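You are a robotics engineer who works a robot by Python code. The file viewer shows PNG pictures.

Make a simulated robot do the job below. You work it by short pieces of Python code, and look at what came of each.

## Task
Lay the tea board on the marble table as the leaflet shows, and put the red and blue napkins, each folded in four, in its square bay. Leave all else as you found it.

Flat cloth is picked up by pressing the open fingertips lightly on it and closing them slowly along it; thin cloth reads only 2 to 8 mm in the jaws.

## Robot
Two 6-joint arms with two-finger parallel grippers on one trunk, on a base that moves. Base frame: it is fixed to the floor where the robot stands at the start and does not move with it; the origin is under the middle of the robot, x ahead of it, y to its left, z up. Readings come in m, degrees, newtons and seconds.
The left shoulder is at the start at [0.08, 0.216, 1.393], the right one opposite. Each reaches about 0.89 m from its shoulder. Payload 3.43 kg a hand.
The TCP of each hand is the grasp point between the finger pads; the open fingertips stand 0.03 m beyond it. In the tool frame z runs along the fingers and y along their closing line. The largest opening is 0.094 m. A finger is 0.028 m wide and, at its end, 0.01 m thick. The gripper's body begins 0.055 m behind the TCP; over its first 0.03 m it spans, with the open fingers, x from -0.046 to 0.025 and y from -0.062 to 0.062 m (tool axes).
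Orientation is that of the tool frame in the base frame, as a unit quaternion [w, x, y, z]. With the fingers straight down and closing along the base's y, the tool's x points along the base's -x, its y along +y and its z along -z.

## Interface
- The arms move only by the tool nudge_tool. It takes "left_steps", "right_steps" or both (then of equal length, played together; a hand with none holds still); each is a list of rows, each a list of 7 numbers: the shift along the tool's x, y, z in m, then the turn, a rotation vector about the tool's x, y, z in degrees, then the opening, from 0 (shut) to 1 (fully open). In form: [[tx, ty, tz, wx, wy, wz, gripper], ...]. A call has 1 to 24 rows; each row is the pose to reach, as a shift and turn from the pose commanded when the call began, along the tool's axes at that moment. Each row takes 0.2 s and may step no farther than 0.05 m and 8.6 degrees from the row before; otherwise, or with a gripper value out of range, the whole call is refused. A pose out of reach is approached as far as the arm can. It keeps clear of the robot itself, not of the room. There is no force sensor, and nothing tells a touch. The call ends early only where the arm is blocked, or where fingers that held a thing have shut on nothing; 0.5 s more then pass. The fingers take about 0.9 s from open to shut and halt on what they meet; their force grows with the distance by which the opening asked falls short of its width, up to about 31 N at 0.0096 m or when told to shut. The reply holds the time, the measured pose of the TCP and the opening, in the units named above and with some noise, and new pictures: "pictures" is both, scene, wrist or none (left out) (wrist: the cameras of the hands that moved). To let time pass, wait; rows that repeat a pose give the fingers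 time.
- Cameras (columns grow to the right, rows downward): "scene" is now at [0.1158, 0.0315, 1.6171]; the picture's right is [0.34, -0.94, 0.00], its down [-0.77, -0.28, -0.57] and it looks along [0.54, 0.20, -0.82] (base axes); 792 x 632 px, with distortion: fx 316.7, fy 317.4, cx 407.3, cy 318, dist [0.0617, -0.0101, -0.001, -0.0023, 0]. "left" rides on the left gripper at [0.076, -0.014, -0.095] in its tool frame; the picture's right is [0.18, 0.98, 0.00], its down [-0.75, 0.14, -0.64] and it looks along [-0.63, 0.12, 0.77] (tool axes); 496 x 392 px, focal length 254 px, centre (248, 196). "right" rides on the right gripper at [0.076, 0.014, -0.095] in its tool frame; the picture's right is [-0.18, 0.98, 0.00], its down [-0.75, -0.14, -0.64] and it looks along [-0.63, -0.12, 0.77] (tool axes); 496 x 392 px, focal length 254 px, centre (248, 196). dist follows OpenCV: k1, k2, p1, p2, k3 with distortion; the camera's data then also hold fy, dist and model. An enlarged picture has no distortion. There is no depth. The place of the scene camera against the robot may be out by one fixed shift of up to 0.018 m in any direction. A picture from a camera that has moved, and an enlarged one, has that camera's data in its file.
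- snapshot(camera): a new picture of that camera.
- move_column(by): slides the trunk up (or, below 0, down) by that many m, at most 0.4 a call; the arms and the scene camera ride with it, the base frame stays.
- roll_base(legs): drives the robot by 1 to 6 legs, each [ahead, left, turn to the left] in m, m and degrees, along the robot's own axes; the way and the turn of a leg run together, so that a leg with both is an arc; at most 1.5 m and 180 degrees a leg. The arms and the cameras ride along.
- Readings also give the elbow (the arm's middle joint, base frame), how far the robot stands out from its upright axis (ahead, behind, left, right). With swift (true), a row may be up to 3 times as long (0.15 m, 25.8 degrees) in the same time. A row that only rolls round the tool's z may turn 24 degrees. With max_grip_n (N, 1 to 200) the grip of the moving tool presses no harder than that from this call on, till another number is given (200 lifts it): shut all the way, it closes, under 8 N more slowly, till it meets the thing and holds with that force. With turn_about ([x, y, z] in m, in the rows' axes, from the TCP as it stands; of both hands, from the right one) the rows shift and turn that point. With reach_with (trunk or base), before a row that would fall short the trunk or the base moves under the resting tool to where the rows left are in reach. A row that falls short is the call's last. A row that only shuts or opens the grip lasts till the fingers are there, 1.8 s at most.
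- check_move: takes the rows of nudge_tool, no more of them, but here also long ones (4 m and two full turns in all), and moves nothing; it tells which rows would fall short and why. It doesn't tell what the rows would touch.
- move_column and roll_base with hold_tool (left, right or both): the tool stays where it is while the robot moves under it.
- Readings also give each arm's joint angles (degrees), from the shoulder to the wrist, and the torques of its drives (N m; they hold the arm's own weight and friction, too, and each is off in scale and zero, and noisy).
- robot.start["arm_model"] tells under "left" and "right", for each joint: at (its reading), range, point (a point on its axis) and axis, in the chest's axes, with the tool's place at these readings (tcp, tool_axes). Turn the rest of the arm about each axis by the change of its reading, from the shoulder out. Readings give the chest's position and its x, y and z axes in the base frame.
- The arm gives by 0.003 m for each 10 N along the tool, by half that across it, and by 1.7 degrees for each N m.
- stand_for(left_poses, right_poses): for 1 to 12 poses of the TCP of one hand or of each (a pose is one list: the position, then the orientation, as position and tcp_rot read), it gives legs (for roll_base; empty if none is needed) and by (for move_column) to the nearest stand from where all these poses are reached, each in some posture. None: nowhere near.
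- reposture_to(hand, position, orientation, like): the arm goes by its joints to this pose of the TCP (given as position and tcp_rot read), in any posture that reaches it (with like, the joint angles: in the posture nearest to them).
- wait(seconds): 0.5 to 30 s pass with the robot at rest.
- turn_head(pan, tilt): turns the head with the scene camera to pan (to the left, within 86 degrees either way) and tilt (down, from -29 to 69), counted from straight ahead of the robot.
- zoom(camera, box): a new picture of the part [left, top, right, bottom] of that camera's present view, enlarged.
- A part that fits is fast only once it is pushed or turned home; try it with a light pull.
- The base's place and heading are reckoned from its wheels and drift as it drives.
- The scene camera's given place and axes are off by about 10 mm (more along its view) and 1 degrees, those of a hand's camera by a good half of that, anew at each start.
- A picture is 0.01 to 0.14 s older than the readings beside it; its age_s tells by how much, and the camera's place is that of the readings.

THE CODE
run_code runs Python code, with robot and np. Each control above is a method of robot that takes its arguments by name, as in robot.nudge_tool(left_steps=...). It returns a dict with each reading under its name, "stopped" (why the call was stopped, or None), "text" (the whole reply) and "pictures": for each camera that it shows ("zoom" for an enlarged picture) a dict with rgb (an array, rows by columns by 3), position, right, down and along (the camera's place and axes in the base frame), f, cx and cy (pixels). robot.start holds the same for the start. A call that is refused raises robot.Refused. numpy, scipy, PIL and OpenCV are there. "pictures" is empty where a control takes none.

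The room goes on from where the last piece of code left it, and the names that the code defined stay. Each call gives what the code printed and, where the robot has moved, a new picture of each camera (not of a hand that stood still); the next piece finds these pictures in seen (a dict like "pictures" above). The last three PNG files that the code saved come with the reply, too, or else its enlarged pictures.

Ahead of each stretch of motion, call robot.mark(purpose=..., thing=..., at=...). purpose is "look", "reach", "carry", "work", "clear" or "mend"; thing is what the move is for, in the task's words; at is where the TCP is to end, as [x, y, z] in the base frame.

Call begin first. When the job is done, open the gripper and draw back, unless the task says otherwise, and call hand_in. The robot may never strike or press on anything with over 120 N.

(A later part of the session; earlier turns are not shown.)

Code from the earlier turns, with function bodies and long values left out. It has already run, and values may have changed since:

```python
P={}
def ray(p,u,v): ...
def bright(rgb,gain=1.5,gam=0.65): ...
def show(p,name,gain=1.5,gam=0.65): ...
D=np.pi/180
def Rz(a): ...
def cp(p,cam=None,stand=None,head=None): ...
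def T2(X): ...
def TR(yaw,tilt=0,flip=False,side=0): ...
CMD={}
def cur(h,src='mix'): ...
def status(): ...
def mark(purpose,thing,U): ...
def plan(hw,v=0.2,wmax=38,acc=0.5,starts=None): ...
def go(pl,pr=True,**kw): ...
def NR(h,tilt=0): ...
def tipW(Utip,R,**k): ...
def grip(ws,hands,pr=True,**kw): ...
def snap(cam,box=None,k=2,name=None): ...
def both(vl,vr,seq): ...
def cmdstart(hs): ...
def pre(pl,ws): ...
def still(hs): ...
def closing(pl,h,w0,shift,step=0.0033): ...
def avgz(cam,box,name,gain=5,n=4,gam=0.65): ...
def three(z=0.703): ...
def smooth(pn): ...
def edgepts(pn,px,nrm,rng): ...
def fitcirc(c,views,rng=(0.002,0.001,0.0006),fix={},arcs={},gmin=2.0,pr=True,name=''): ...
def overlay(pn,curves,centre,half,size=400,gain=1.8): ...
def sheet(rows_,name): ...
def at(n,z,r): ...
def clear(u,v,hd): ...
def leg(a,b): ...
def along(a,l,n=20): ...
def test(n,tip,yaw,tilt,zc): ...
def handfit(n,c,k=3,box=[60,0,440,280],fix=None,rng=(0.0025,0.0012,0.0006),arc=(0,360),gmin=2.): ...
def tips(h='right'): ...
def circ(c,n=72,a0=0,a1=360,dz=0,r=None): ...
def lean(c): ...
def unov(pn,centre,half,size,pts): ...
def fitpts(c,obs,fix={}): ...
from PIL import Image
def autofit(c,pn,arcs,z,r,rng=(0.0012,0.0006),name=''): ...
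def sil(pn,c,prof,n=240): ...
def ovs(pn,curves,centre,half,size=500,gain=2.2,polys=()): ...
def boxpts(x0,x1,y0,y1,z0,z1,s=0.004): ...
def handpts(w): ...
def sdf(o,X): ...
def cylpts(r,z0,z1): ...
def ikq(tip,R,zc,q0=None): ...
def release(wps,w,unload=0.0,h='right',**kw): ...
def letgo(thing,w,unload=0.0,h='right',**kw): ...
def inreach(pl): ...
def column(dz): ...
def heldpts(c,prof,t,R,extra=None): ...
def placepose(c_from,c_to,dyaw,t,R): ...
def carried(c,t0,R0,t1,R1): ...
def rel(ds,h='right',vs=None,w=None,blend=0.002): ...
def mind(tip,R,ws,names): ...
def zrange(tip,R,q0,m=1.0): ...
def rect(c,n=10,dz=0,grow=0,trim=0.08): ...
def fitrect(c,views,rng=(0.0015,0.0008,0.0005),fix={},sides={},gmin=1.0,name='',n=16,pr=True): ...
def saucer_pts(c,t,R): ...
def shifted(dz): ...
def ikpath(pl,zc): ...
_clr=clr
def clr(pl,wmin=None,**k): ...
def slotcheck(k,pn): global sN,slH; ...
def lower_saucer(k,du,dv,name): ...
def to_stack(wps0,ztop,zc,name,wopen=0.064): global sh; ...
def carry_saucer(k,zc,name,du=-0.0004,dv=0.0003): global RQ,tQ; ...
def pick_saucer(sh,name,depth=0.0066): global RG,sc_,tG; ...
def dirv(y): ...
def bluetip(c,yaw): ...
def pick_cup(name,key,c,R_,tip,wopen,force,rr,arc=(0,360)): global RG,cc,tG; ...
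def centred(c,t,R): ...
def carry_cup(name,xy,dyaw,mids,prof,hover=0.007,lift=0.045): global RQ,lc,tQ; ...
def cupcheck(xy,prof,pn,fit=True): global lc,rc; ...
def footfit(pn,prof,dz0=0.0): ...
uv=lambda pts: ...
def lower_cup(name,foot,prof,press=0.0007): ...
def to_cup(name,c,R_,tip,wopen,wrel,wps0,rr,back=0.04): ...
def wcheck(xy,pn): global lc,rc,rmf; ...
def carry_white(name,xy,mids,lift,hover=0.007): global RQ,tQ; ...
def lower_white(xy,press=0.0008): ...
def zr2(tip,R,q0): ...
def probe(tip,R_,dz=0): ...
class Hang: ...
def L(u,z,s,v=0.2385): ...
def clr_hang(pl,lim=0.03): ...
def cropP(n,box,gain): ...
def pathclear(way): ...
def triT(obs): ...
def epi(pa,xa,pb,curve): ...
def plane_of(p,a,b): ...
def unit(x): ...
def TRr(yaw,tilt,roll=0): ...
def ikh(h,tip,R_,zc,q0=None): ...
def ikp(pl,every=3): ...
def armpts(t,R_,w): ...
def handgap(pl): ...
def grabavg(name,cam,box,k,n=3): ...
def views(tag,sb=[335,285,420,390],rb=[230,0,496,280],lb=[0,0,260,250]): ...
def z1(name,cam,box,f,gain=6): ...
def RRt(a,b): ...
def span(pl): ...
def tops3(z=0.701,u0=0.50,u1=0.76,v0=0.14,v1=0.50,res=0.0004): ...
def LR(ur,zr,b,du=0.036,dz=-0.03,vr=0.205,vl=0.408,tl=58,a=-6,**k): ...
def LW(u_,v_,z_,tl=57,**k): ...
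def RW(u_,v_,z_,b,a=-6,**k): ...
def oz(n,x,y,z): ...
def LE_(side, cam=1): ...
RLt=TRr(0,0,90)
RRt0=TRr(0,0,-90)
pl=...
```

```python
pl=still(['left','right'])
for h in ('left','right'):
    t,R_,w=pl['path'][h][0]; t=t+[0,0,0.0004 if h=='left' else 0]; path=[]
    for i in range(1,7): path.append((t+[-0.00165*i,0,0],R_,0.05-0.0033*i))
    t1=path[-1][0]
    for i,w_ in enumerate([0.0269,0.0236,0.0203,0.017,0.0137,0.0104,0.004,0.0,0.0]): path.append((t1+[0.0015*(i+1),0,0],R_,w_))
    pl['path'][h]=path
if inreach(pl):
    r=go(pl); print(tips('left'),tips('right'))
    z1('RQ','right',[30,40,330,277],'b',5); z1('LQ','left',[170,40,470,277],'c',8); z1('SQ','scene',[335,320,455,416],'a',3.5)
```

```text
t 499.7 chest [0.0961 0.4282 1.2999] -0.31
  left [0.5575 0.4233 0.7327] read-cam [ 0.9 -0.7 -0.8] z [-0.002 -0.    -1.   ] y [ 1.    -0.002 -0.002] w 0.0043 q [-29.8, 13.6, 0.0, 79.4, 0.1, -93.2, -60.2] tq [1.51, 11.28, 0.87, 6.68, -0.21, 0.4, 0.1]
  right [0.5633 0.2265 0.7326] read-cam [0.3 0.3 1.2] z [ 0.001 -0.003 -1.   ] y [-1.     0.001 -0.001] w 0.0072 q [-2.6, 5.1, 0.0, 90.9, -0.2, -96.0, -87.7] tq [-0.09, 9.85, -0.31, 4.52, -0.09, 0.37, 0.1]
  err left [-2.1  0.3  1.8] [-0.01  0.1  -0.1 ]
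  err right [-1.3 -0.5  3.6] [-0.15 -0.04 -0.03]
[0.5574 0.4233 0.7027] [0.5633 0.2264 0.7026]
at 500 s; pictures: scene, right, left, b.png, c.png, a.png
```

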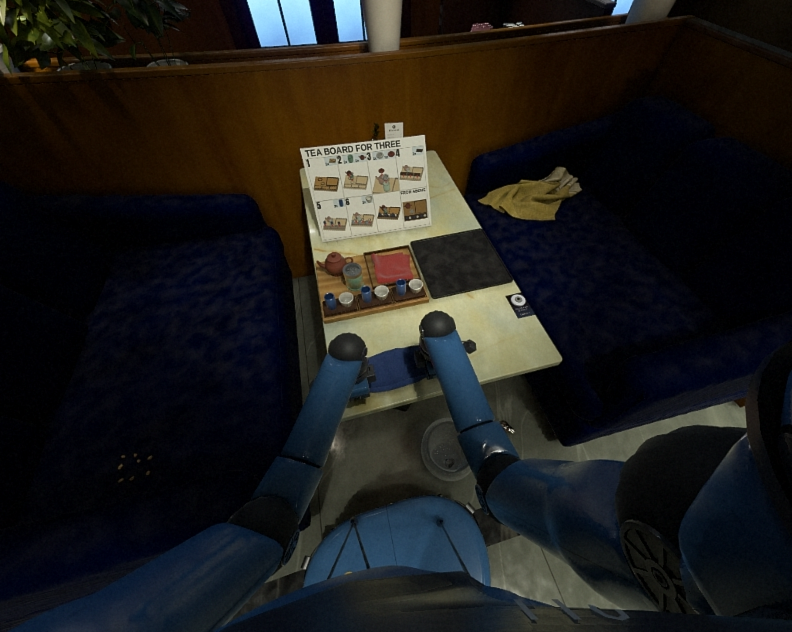

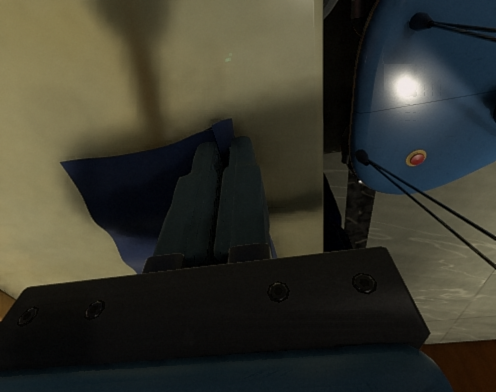

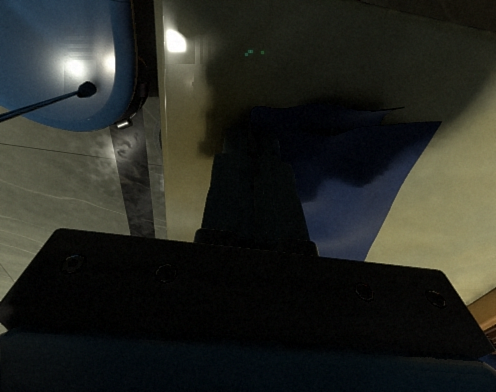

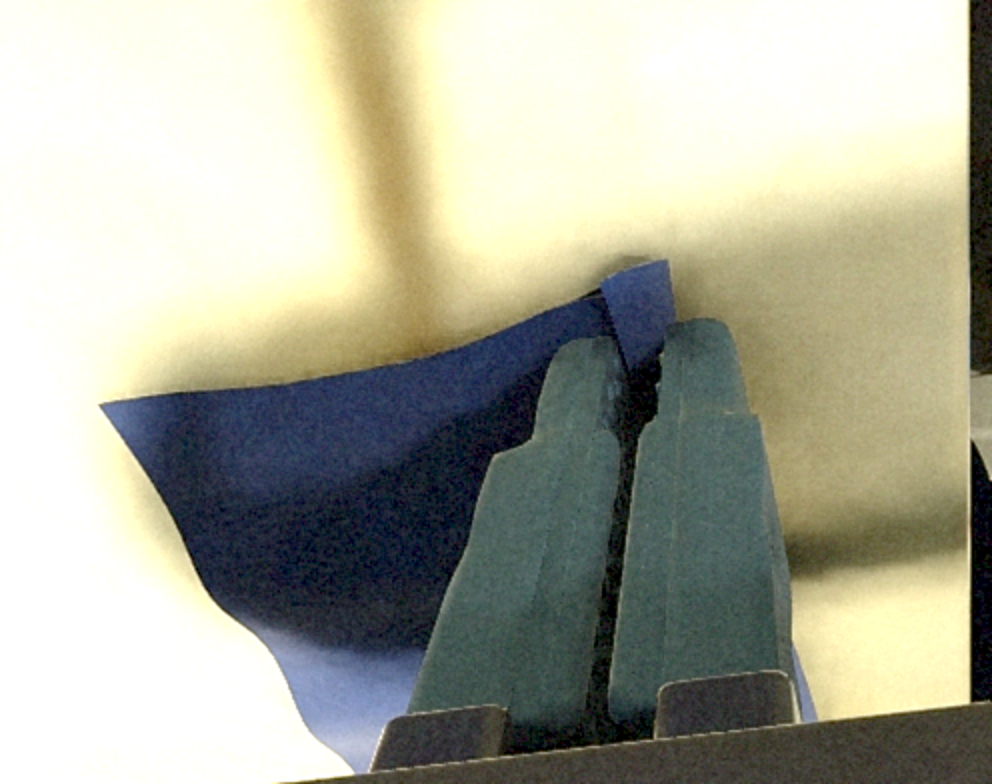

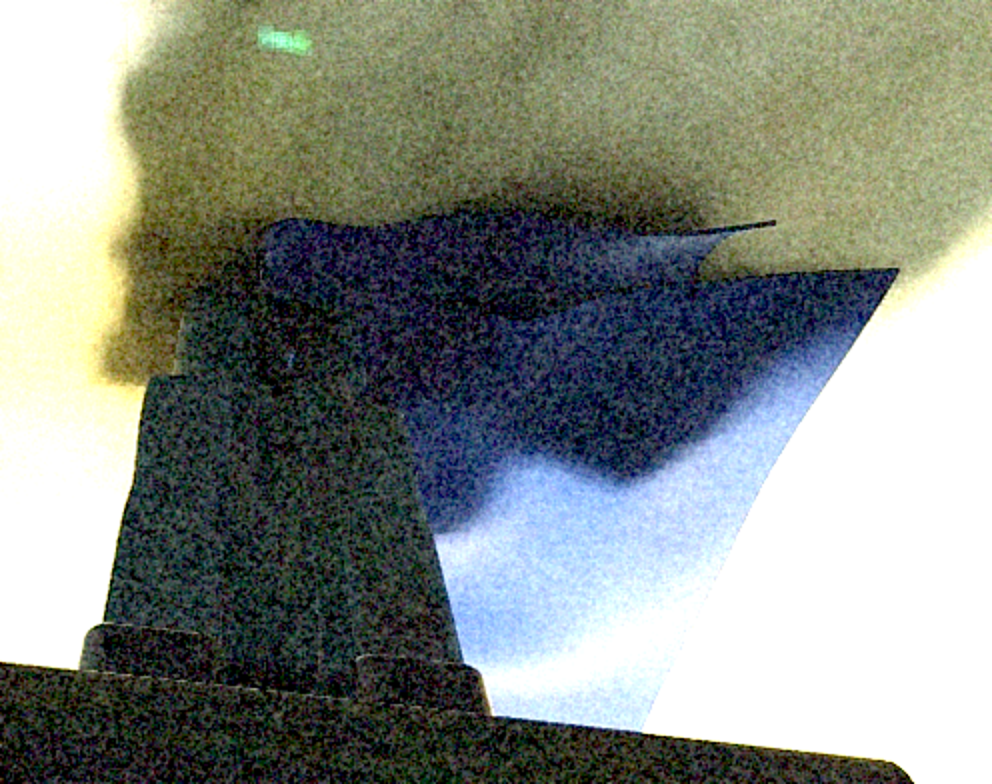

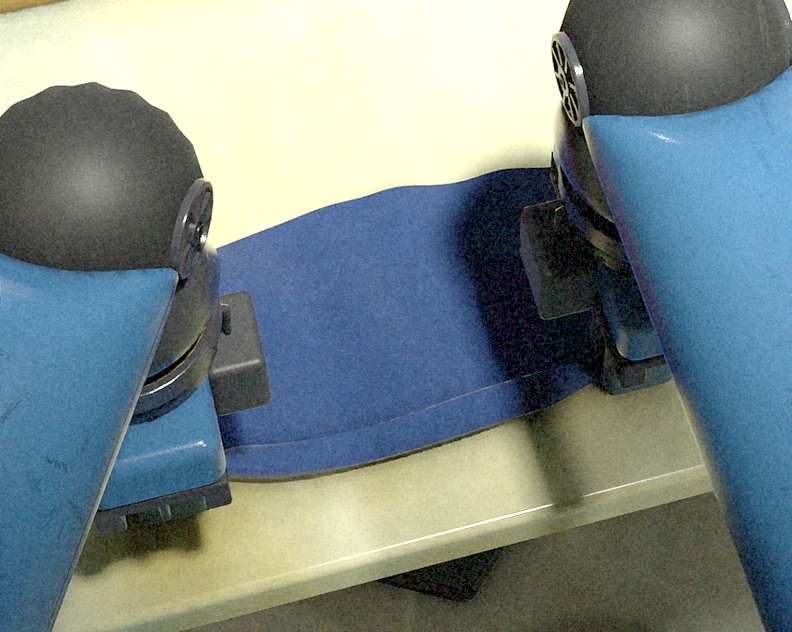

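```python
def NRh(h,t): return TRr(0,t,90 if h=='left' else -90)
def both2(seq,dz=0.0):
    return {'left':[tipW([u,vl,z+dz],NRh('left',t),**k) for u,vl,vr,z,t,k in seq],'right':[tipW([u+0.003,vr,z],NRh('right',t),**k) for u,vl,vr,z,t,k in seq]}
pl=plan(both2([(0.562,0.4235,0.2265,0.722,2,dict(v=0.04,blend=0.008)),(0.60,0.43,0.232,0.795,10,dict(v=0.08,blend=0.025)),(0.635,0.508,0.309,0.83,18,dict(v=0.08))]),acc=0.25,starts=cmdstart(['left','right']))
Q=ikp(pl); handgap(pl)
if inreach(pl):
    mark('mend','blue napkin: lift the strip by its fold',pl['path']['right'][-1][0]); r=go(pl); __import__('time').sleep(1)
    z1('RQ','right',[100,0,440,269],'b',5); z1('LQ','left',[50,0,390,269],'c',8); z1('SQ','scene',[300,290,440,402],'a',3.5)
```

```text
left 15 rows; worst e 0.0 max step [2, 1, 0, 3, 1, 1, 2] min|J6| 93.0 end [-19, 11, 0, 104, -6, -98, -72] J7 -72.0 -60.0 J5 -6.0 0.1
  right 15 rows; worst e 0.0 max step [2, 1, 0, 2, 1, 1, 2] min|J6| 96.0 end [-14, 10, 0, 106, -4, -98, -77] J7 -88.0 -77.0 J5 -4.0 -0.0
  hands gap (0.096, 0)
t 503.1 chest [0.0979 0.4278 1.2997] -0.31
  left [0.6249 0.5078 0.8584] read-cam [ 1.2 -0.8 -1.1] z [ 0.309 -0.    -0.951] y [ 0.951 -0.001  0.309] w 0.0022 q [-19.2, 10.8, 0.0, 104.4, -5.9, -98.1, -72.5] tq [0.39, 11.79, 1.08, 8.47, -0.19, 0.51, 0.15]
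  right [0.628  0.309  0.8592] read-cam [0.4 0.2 0.9] z [ 0.311 -0.001 -0.95 ] y [-0.95  -0.001 -0.311] w 0.0018 q [-14.5, 9.9, 0.0, 106.1, -4.5, -98.4, -77.3] tq [-0.25, 12.31, -0.35, 7.18, -0.15, 0.37, 0.06]
  err left [-0.8 -0.3 -0.3] [ 0.    0.01 -0.07]
  err right [-0.8 -0.   0.7] [-0.06 -0.12  0.06]
at 503 s; pictures: scene, right, left, b.png, c.png, a.png
```

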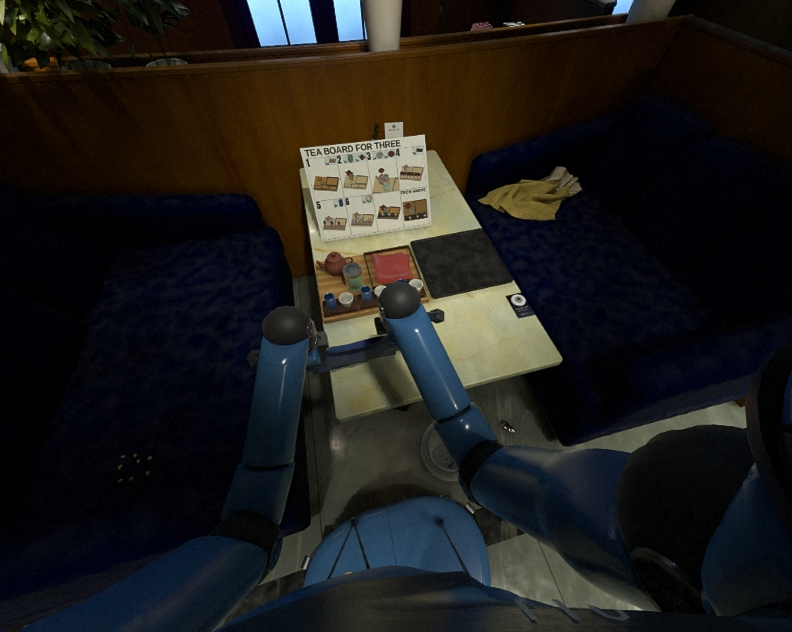

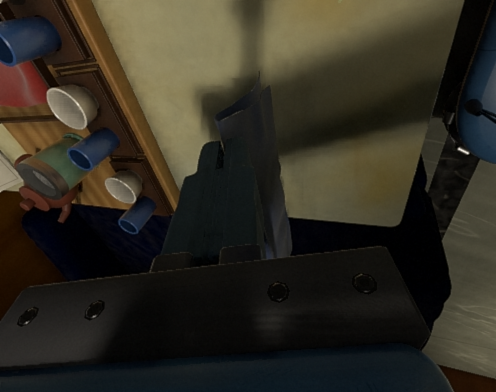

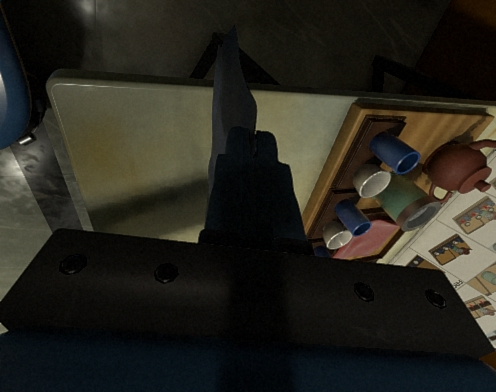

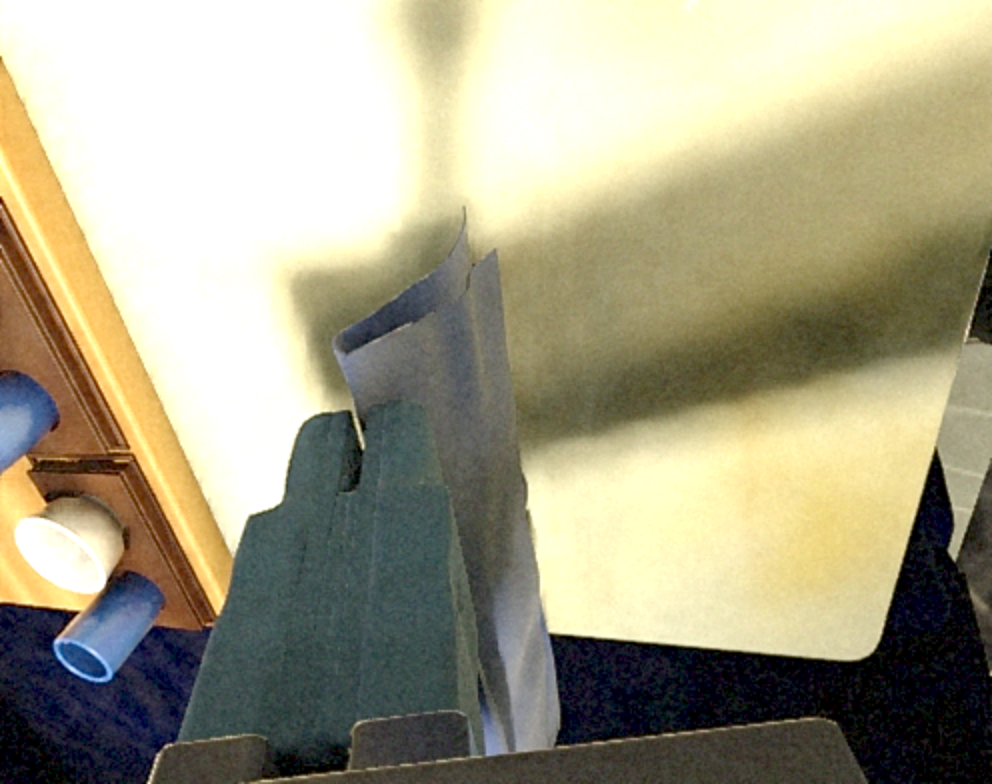

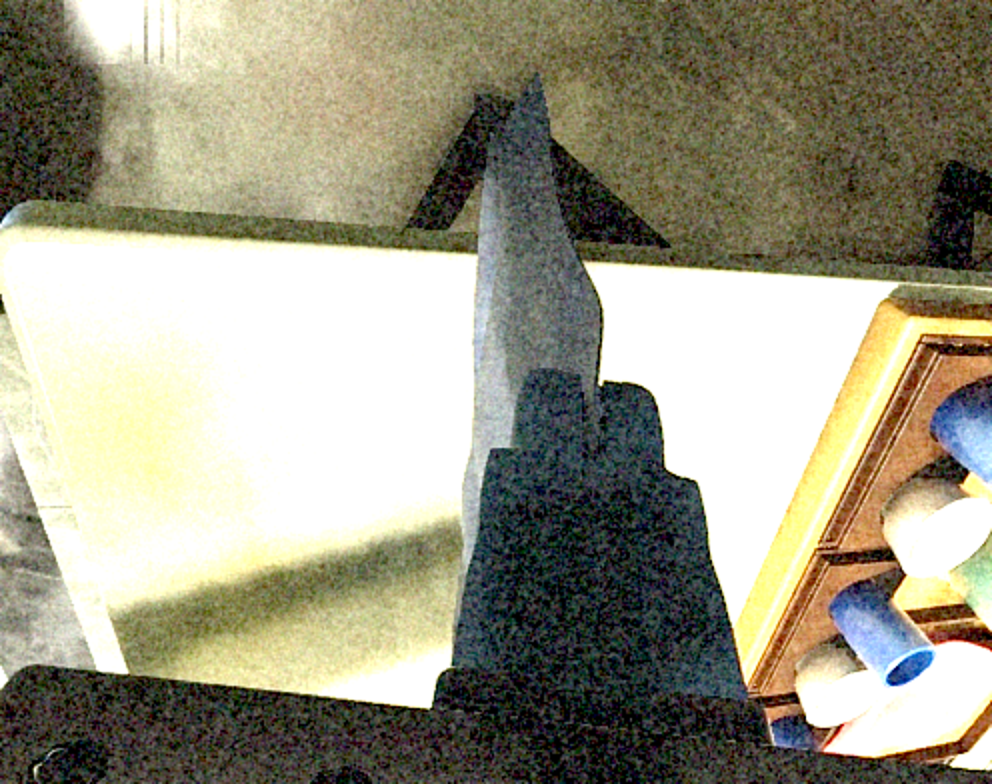

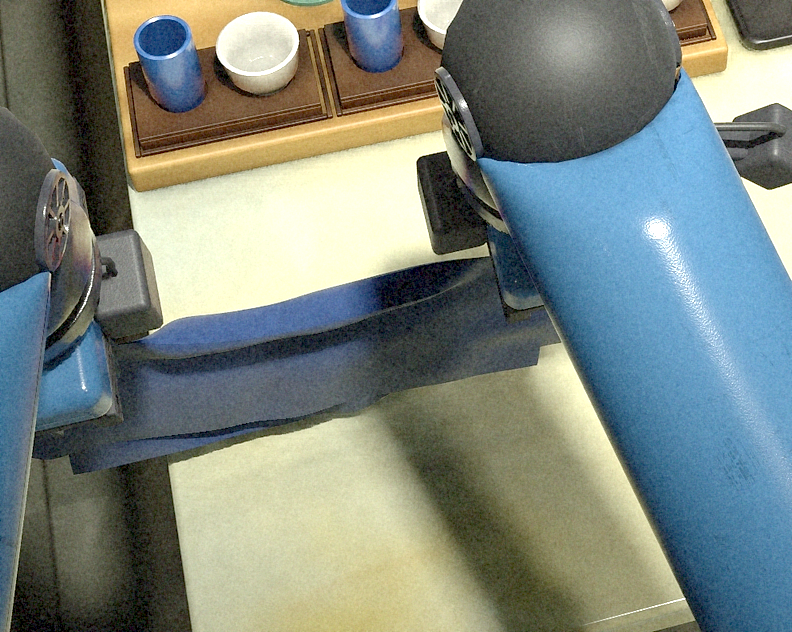

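```python
p=grabavg('SQ','scene',[300,325,410,385],6,n=2); Image.fromarray(bright(p['rgb'],4.5,0.65)).resize((int(p['rgb'].shape[1]*2),int(p['rgb'].shape[0]*2)),Image.BICUBIC).save('a.png')
p=grabavg('RQ','right',[195,60,305,200],5,n=3); show(p,'b',gain=4)
p=grabavg('LQ','left',[190,10,290,170],5,n=4); show(p,'c',gain=7)
```

```text
at 503 s; pictures: a.png, b.png, c.png
```

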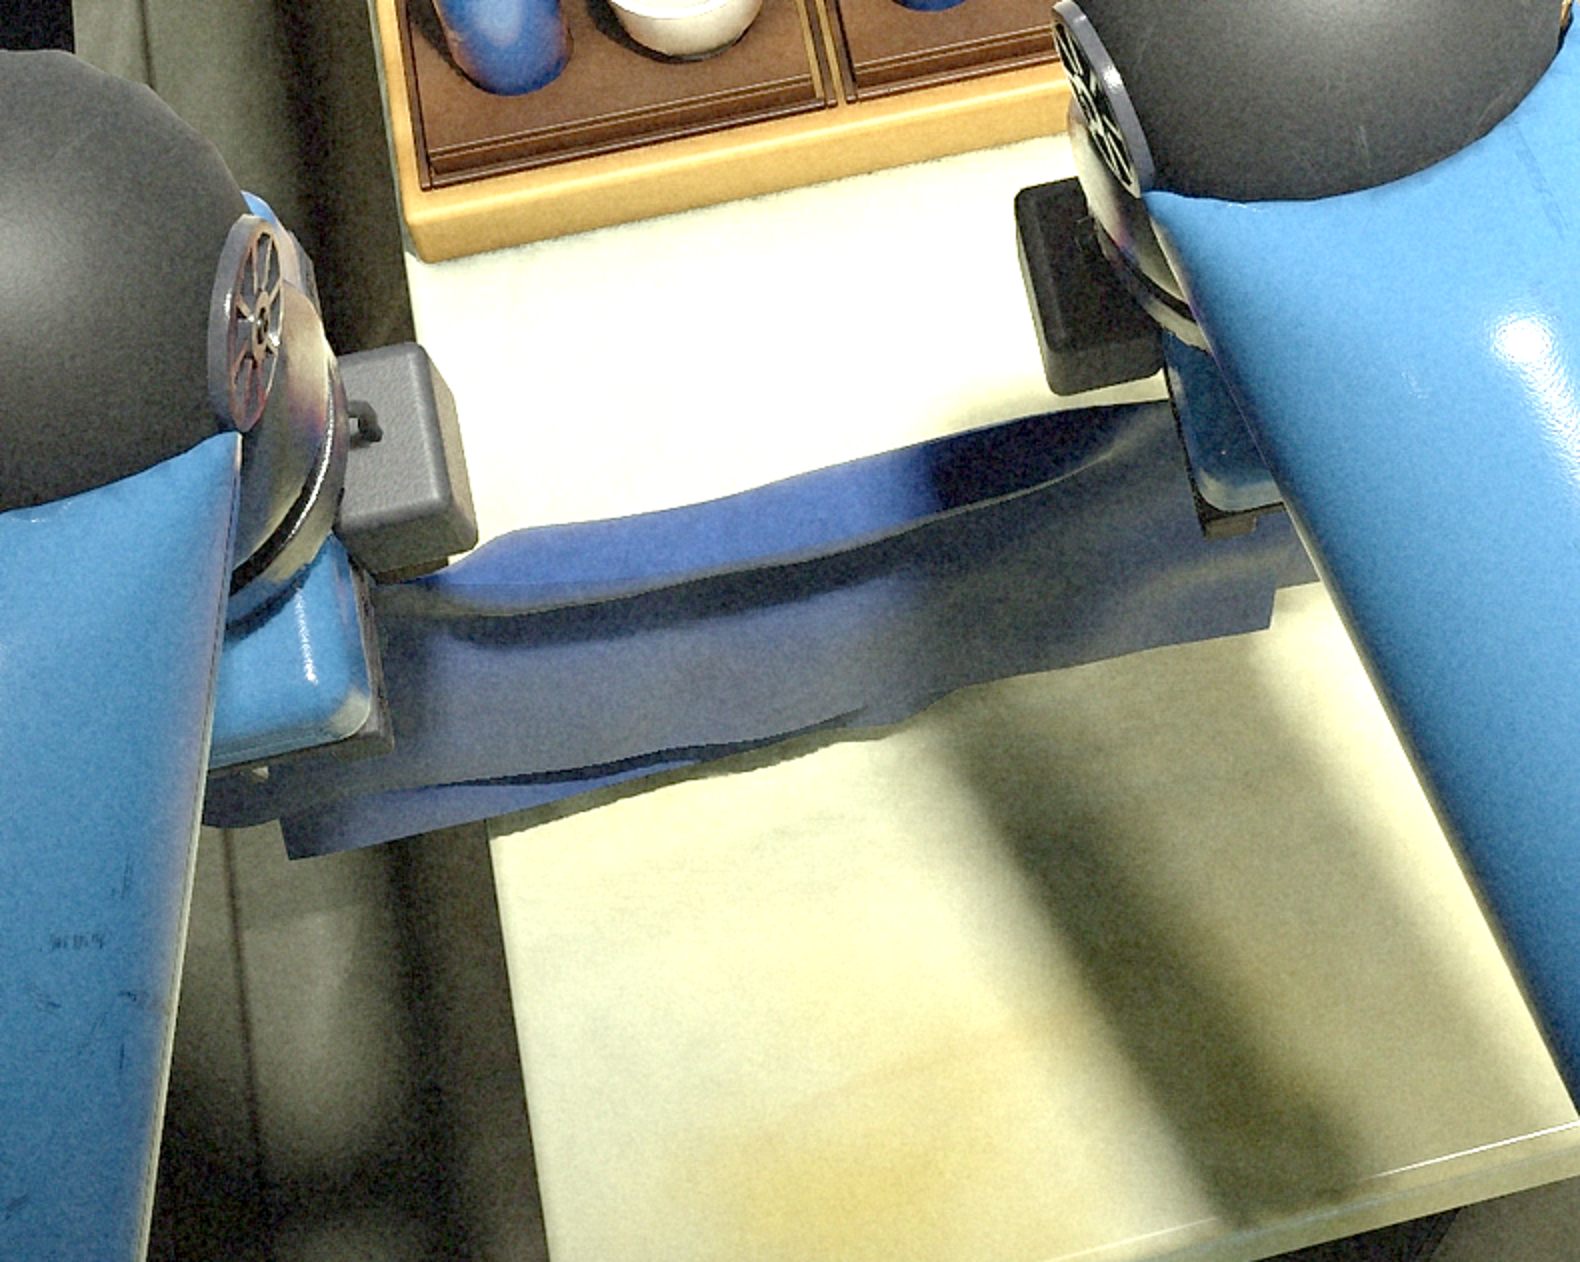

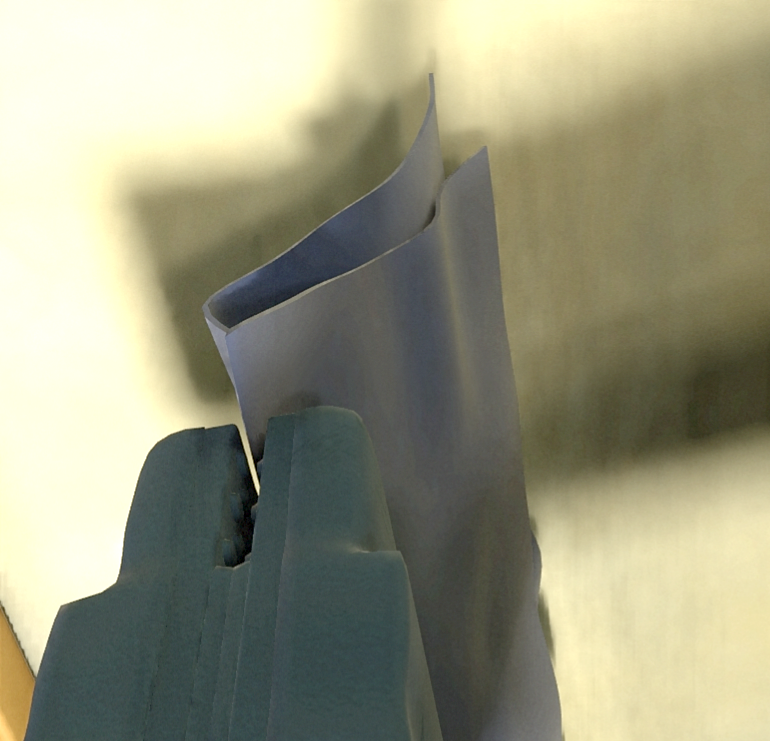

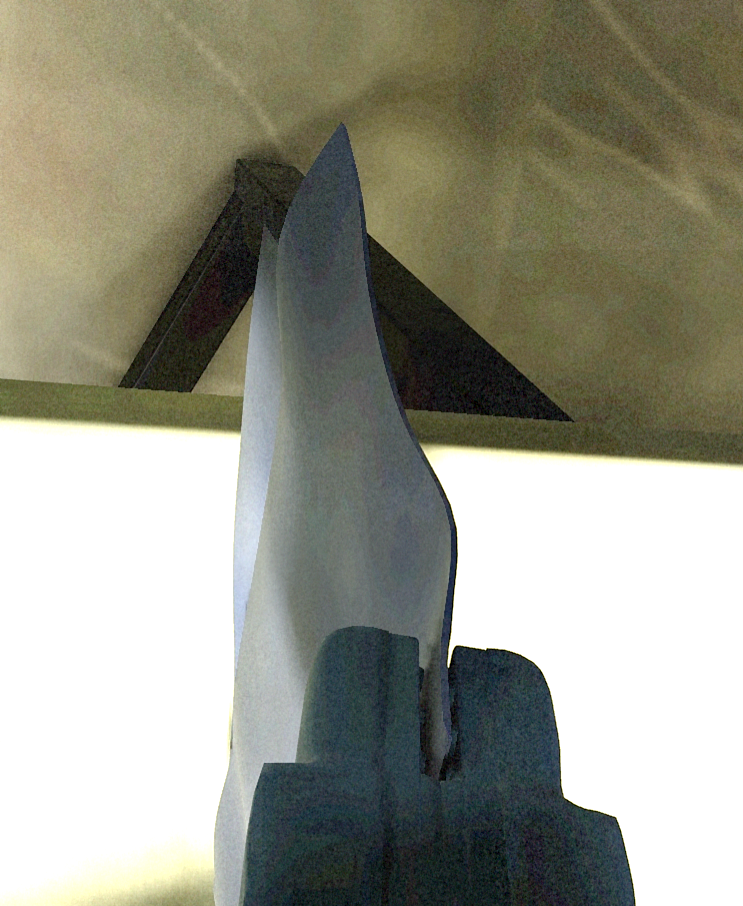

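```python
print('L far',triT([('SQ',289/2,860/2),('LQ',266,226)]))
print('L near',epi('LQ',(342,122),'SQ',np.array([(280,820),(240,828),(200,825),(160,822)])/2))
print('R near',triT([('SQ',1270/2,628/2),('RQ',486,147)]))
print('R far',epi('RQ',(431,73),'SQ',np.array([(1275,590),(1320,581),(1380,570)])/2))
for xa in [(500,300),(520,450),(540,580),(558,700)]: print('R near edge',epi('RQ',xa,'SQ',np.array([(1270,628),(1100,660),(960,688),(900,720),(830,730),(700,748),(560,772),(430,785)])/2))
for xa in [(245,400),(234,550)]: print('L far edge',epi('LQ',xa,'SQ',np.array([(289,860),(400,838),(490,818),(600,792),(700,762)])/2))
for xa in [(280,240),(275,430),(255,570)]: print('L near edge',epi('LQ',xa,'SQ',np.array([(200,825),(240,828),(280,818),(350,797),(430,785),(560,772),(700,748),(860,708)])/2))
print(tips('left'),tips('right'))
def tooly(pn,h,x,y,y0=0):
    tR,RR=cur(h,'cam'); o,d=ray(cp(pn),x,y); o=RR.T@(T2(o)-tR); d=RR.T@T2(d); X=o+d*(y0-o[1])/d[1]; return (X-[0,0,0.03]).round(4),(tR+RR@X).round(4)
print(tooly('RQ','right',212,318),tooly('RQ','right',212,318,-0.003),tooly('LQ','left',440,770))
```

```text
L far (array([0.6388, 0.5368, 0.7183]), [0.002, 0.002])
L near (array([0.6548, 0.5494, 0.7057]), 0.0, array([122., 414.]))
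R near (array([0.642 , 0.3084, 0.7116]), [0.0015, 0.0015])
R far (array([0.654 , 0.298 , 0.7042]), 0.0, array([648., 293.]))
R near edge (array([0.6474, 0.3425, 0.702 ]), 0.0001, array([562., 328.]))
R near edge (array([0.645 , 0.3729, 0.709 ]), 0.0, array([499., 340.]))
R near edge (array([0.6464, 0.4129, 0.7015]), 0.0, array([417., 365.]))
R near edge (array([0.6417, 0.4384, 0.7153]), 0.0001, array([361., 372.]))
L far edge (array([0.6425, 0.5048, 0.7058]), 0.0001, array([222., 414.]))
L far edge (array([0.6437, 0.475 , 0.7029]), 0.0001, array([287., 399.]))
L near edge (array([0.6384, 0.5373, 0.7358]), 0.0, array([136., 410.]))
L near edge (array([0.6428, 0.5071, 0.7275]), 0.0, array([207., 394.]))
L near edge (array([0.6454, 0.4759, 0.7138]), 0.0001, array([280., 386.]))
[0.6342 0.5076 0.8297] [0.6373 0.309  0.8307]
(array([ 0.0274,  0.    , -0.0055]), array([0.6356, 0.2816, 0.836 ])) (array([ 0.0216, -0.003 ,  0.0087]), array([0.6429, 0.2874, 0.8234])) (array([ 0.0136,  0.    , -0.0259]), array([0.6262, 0.5212, 0.8544]))
at 503 s; pictures: none, as the robot has not moved
```

```python
def b3(ul,ur,z,t,vl=0.501,vr=0.303,**k): return tipW([ul,vl,z],NRh('left',t),**k),tipW([ur,vr,z],NRh('right',t),**k)
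ws=[b3(0.605,0.606,0.806,25,vl=0.504,vr=0.3055,v=0.06,blend=0.015),b3(0.54,0.535,0.745,38,v=0.075,blend=0.025),b3(0.493,0.482,0.711,46,v=0.06)]
pl=plan({'left':[w[0] for w in ws],'right':[w[1] for w in ws]},acc=0.25,wmax=26,starts=cmdstart(['left','right']))
Q=ikp(pl); handgap(pl); clr(pl); _clr(pl,h='left')
if inreach(pl):
    mark('mend','blue napkin: lay the strip over the table corner',pl['path']['right'][-1][0]); r=go(pl)
    tops3(z=0.703,u0=0.44,u1=0.66,v0=0.25,v1=0.58,res=0.0003); show(P['R_'],'b',gain=4); show(P['L_'],'c',gain=6)
```

```text
left 18 rows; worst e 0.0 max step [2, 3, 0, 2, 3, 4, 4] min|J6| 53.0 end [-44, -23, 0, 105, -39, -53, -30] J7 -72.5 -30.0 J5 -39.0 -5.9
  right 18 rows; worst e 0.0 max step [2, 3, 0, 2, 4, 4, 5] min|J6| 45.0 end [-34, -29, 0, 109, -34, -45, -40] J7 -77.3 -40.0 J5 -34.0 -4.5
  hands gap (0.098, 4)
  clear: []
  clear: [('table', 'fm', 18.4, 15.5), ('table', 'fp', 19.9, 16.5)]
t 507.4 chest [0.0977 0.4277 1.2998] -0.31
  left [0.4703 0.5016 0.7319] read-cam [ 0.9 -0.9 -0.9] z [ 0.716 -0.001 -0.698] y [ 0.698 -0.     0.716] w 0.0022 q [-43.9, -22.9, 0.0, 105.5, -38.4, -53.2, -30.6] tq [0.81, 1.54, 0.74, 8.94, -0.69, 0.57, 0.1]
  right [0.4598 0.3025 0.7325] read-cam [0.3 0.  1.1] z [ 0.718  0.002 -0.696] y [-0.696 -0.004 -0.718] w 0.0018 q [-34.0, -29.0, 0.0, 109.6, -34.1, -45.3, -40.0] tq [-0.45, -0.27, -0.29, 7.56, -0.5, 0.4, 0.07]
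  err left [-1.1  0.6  0.1] [-0.03  0.29 -0.07]
  err right [-0.7 -0.5  0.7] [-0.07  0.13  0.22]
at 507 s; pictures: scene, right, left, a.png, b.png, c.png
```

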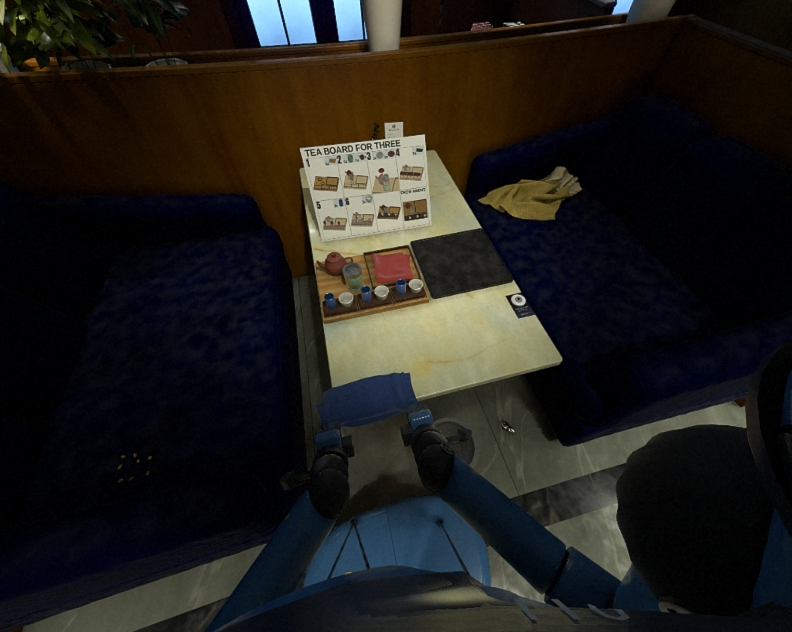

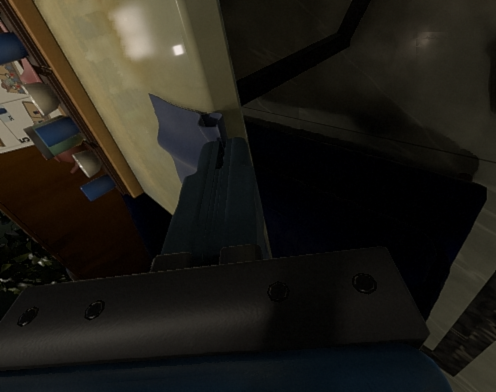

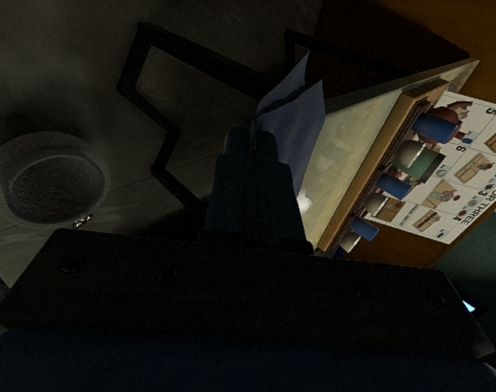

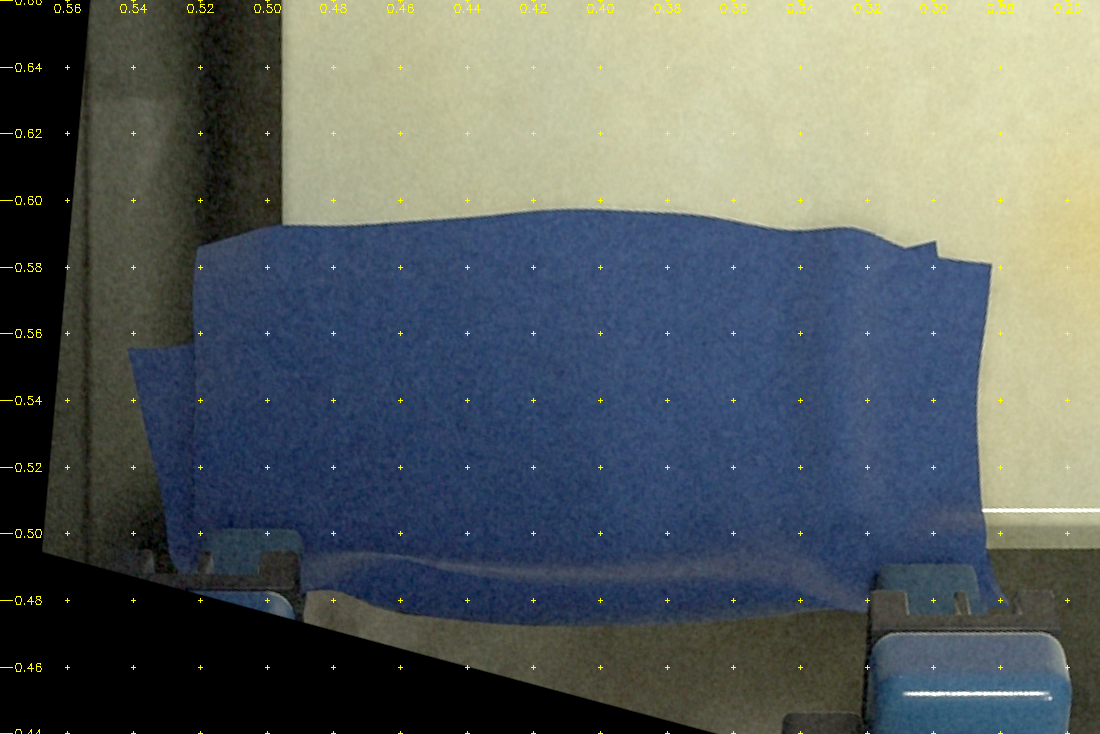

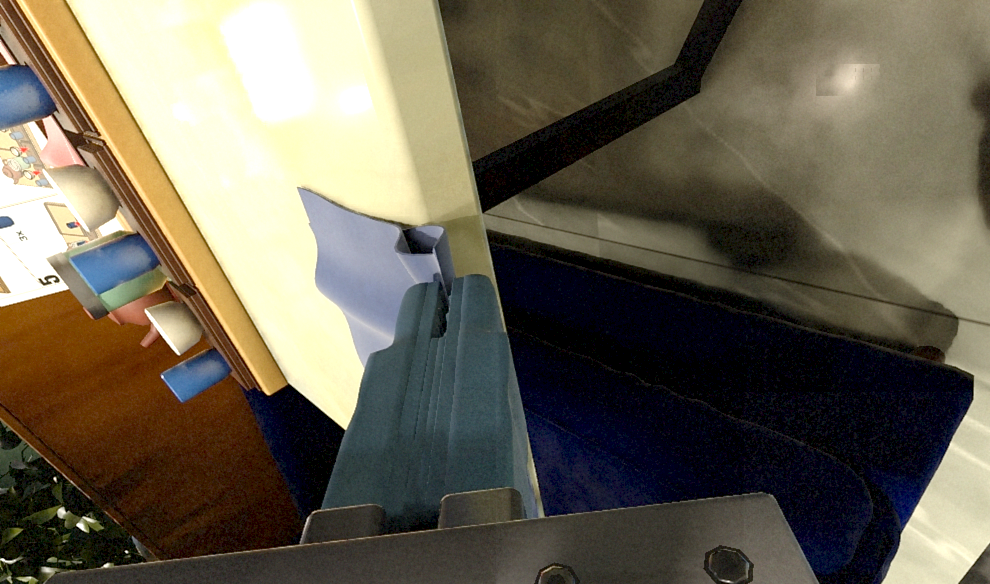

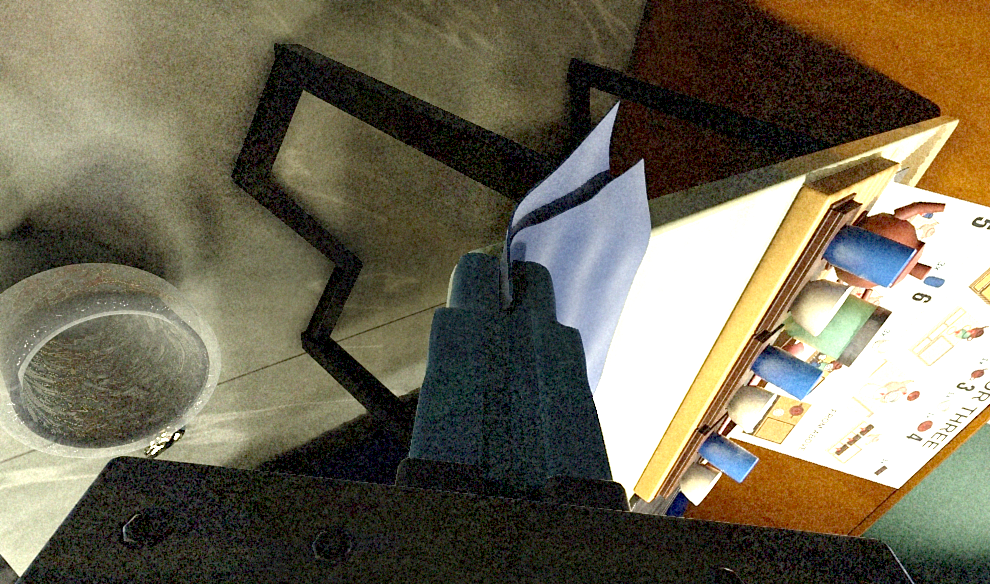

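```python
tL,RL=CMD['left']; tp=tL+0.03*RL[:,2]
Re=LE_(75,-1)
pl=plan({'left':[tipW(tp-0.014*RL[:,1]-[0.003,0,0],RL,w=0.042,v=0.035,blend=0.004),tipW(tp+[-0.05,0.01,-0.002],RL,w=0.045,v=0.08,blend=0.015),tipW([0.45,0.56,0.73],TRr(-35,48,15),w=0.05,v=0.15,blend=0.04),tipW([0.533,0.575,0.703],Re,w=0.062,v=0.15)]},acc=0.35,wmax=40,starts=cmdstart(['left']))
Q=ikp(pl); print(Q['left'][::3].astype(int)); handgap(pl); _clr(pl,h='left',lim=0.04)
ok=inreach(pl); print(ok)
```

```text
left 25 rows; worst e 0.0 max step [10, 5, 0, 9, 16, 8, 13] min|J6| 37.0 end [24, 16, 0, 42, 64, -101, -38] J7 -70.0 -20.0 J5 -43.0 64.0
[[ -43  -22    0  105  -38  -53  -30]
 [ -48  -25    0  105  -42  -54  -25]
 [ -44  -32    0  112  -34  -49  -21]
 [ -19  -35    0  115    4  -37  -49]
 [   6  -31    0  114   37  -54  -70]
 [  17  -21    0  106   46  -75  -62]
 [  21   -9    0   91   52  -90  -50]
 [  23    3    0   69   59  -99  -40]
 [  24   15    0   44   64 -101  -37]]
  hands gap (0.099, 0)
  clear: [('table', 'fp', 20.8, 0.0), ('table', 'fm', 21.0, 0.0)]
True
at 507 s; pictures: scene
```

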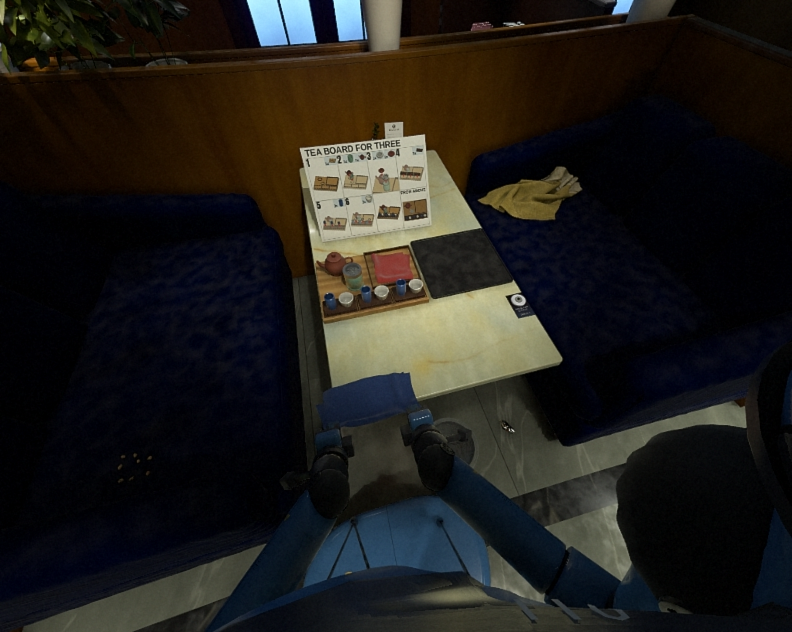

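```python
for px in [(455,835),(445,665),(570,860),(672,865),(320,665)]:
    o,d=ray(cp('SP'),*px); o,d=T2(o),T2(d)
    print(px,[ (o+d*(z-o[2])/d[2]).round(3).tolist() for z in (0.3,0.45,0.55,0.65)])
lo=[]
for t,R_,w in pl['path']['left']:
    X=np.vstack([armpts(t,R_,w),t-0.205*R_[:,2]-[0,0,0.06]]); m=X[:,1]>0.69
    if m.any(): lo.append((X[m][X[m][:,2].argmin()].round(3).tolist(),X[:,1].max().round(3)))
print(lo)
```

```text
(455, 835) [[0.415, 0.842, 0.3], [0.391, 0.788, 0.45], [0.375, 0.753, 0.55], [0.359, 0.717, 0.65]]
(445, 665) [[0.551, 0.85, 0.3], [0.511, 0.795, 0.45], [0.484, 0.759, 0.55], [0.457, 0.722, 0.65]]
(570, 860) [[0.372, 0.751, 0.3], [0.353, 0.708, 0.45], [0.34, 0.679, 0.55], [0.328, 0.651, 0.65]]
(672, 865) [[0.347, 0.67, 0.3], [0.331, 0.637, 0.45], [0.32, 0.614, 0.55], [0.309, 0.592, 0.65]]
(320, 665) [[0.58, 0.957, 0.3], [0.536, 0.89, 0.45], [0.507, 0.845, 0.55], [0.478, 0.8, 0.65]]
[([0.351, 0.691, 0.766], 0.693), ([0.355, 0.693, 0.752], 0.7), ([0.361, 0.692, 0.741], 0.714), ([0.359, 0.69, 0.733], 0.728), ([0.367, 0.691, 0.727], 0.741), ([0.371, 0.691, 0.723], 0.753), ([0.384, 0.693, 0.72], 0.763), ([0.39, 0.694, 0.717], 0.772), ([0.402, 0.692, 0.713], 0.781), ([0.405, 0.702, 0.71], 0.789), ([0.494, 0.693, 0.702], 0.795), ([0.499, 0.694, 0.692], 0.801), ([0.503, 0.693, 0.683], 0.805), ([0.506, 0.693, 0.676], 0.808), ([0.507, 0.693, 0.672], 0.81), ([0.579, 0.692, 0.67], 0.81)]
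at 507 s; pictures: none, as the robot has not moved
```

```python
mark('reach','blue napkin: its left end, for the second fold',[0.533,0.53,0.712]); r=go(pl)
tops3(z=0.70,u0=0.44,u1=0.66,v0=0.25,v1=0.60,res=0.0003)
p=grabavg('LR','left',[60,0,420,250],3,n=3); show(p,'c',gain=6)
```

```text
t 513.5 chest [0.0977 0.4278 1.2998] -0.31
  left [0.533  0.6048 0.7108] read-cam [ 0.8 -0.8 -1. ] z [ 0.002 -0.966 -0.259] y [-0.002  0.259 -0.966] w 0.0619 q [24.4, 16.8, 0.0, 40.9, 64.0, -101.3, -38.1] tq [1.15, 11.03, 0.94, 6.37, 0.98, -0.61, 0.07]
  right [0.46   0.3026 0.7321] read-cam [0.3 0.  1.1] z [ 0.717  0.002 -0.697] y [-0.697 -0.004 -0.717] w 0.0018 q [-33.9, -28.9, 0.0, 109.5, -34.0, -45.2, -40.1] tq [-0.16, 0.13, -0.33, 7.27, -0.48, 0.45, 0.04]
  err left [-0.   0.9 -0. ] [0.   0.1  0.12]
at 514 s; pictures: scene, left, a.png, b.png, c.png
```

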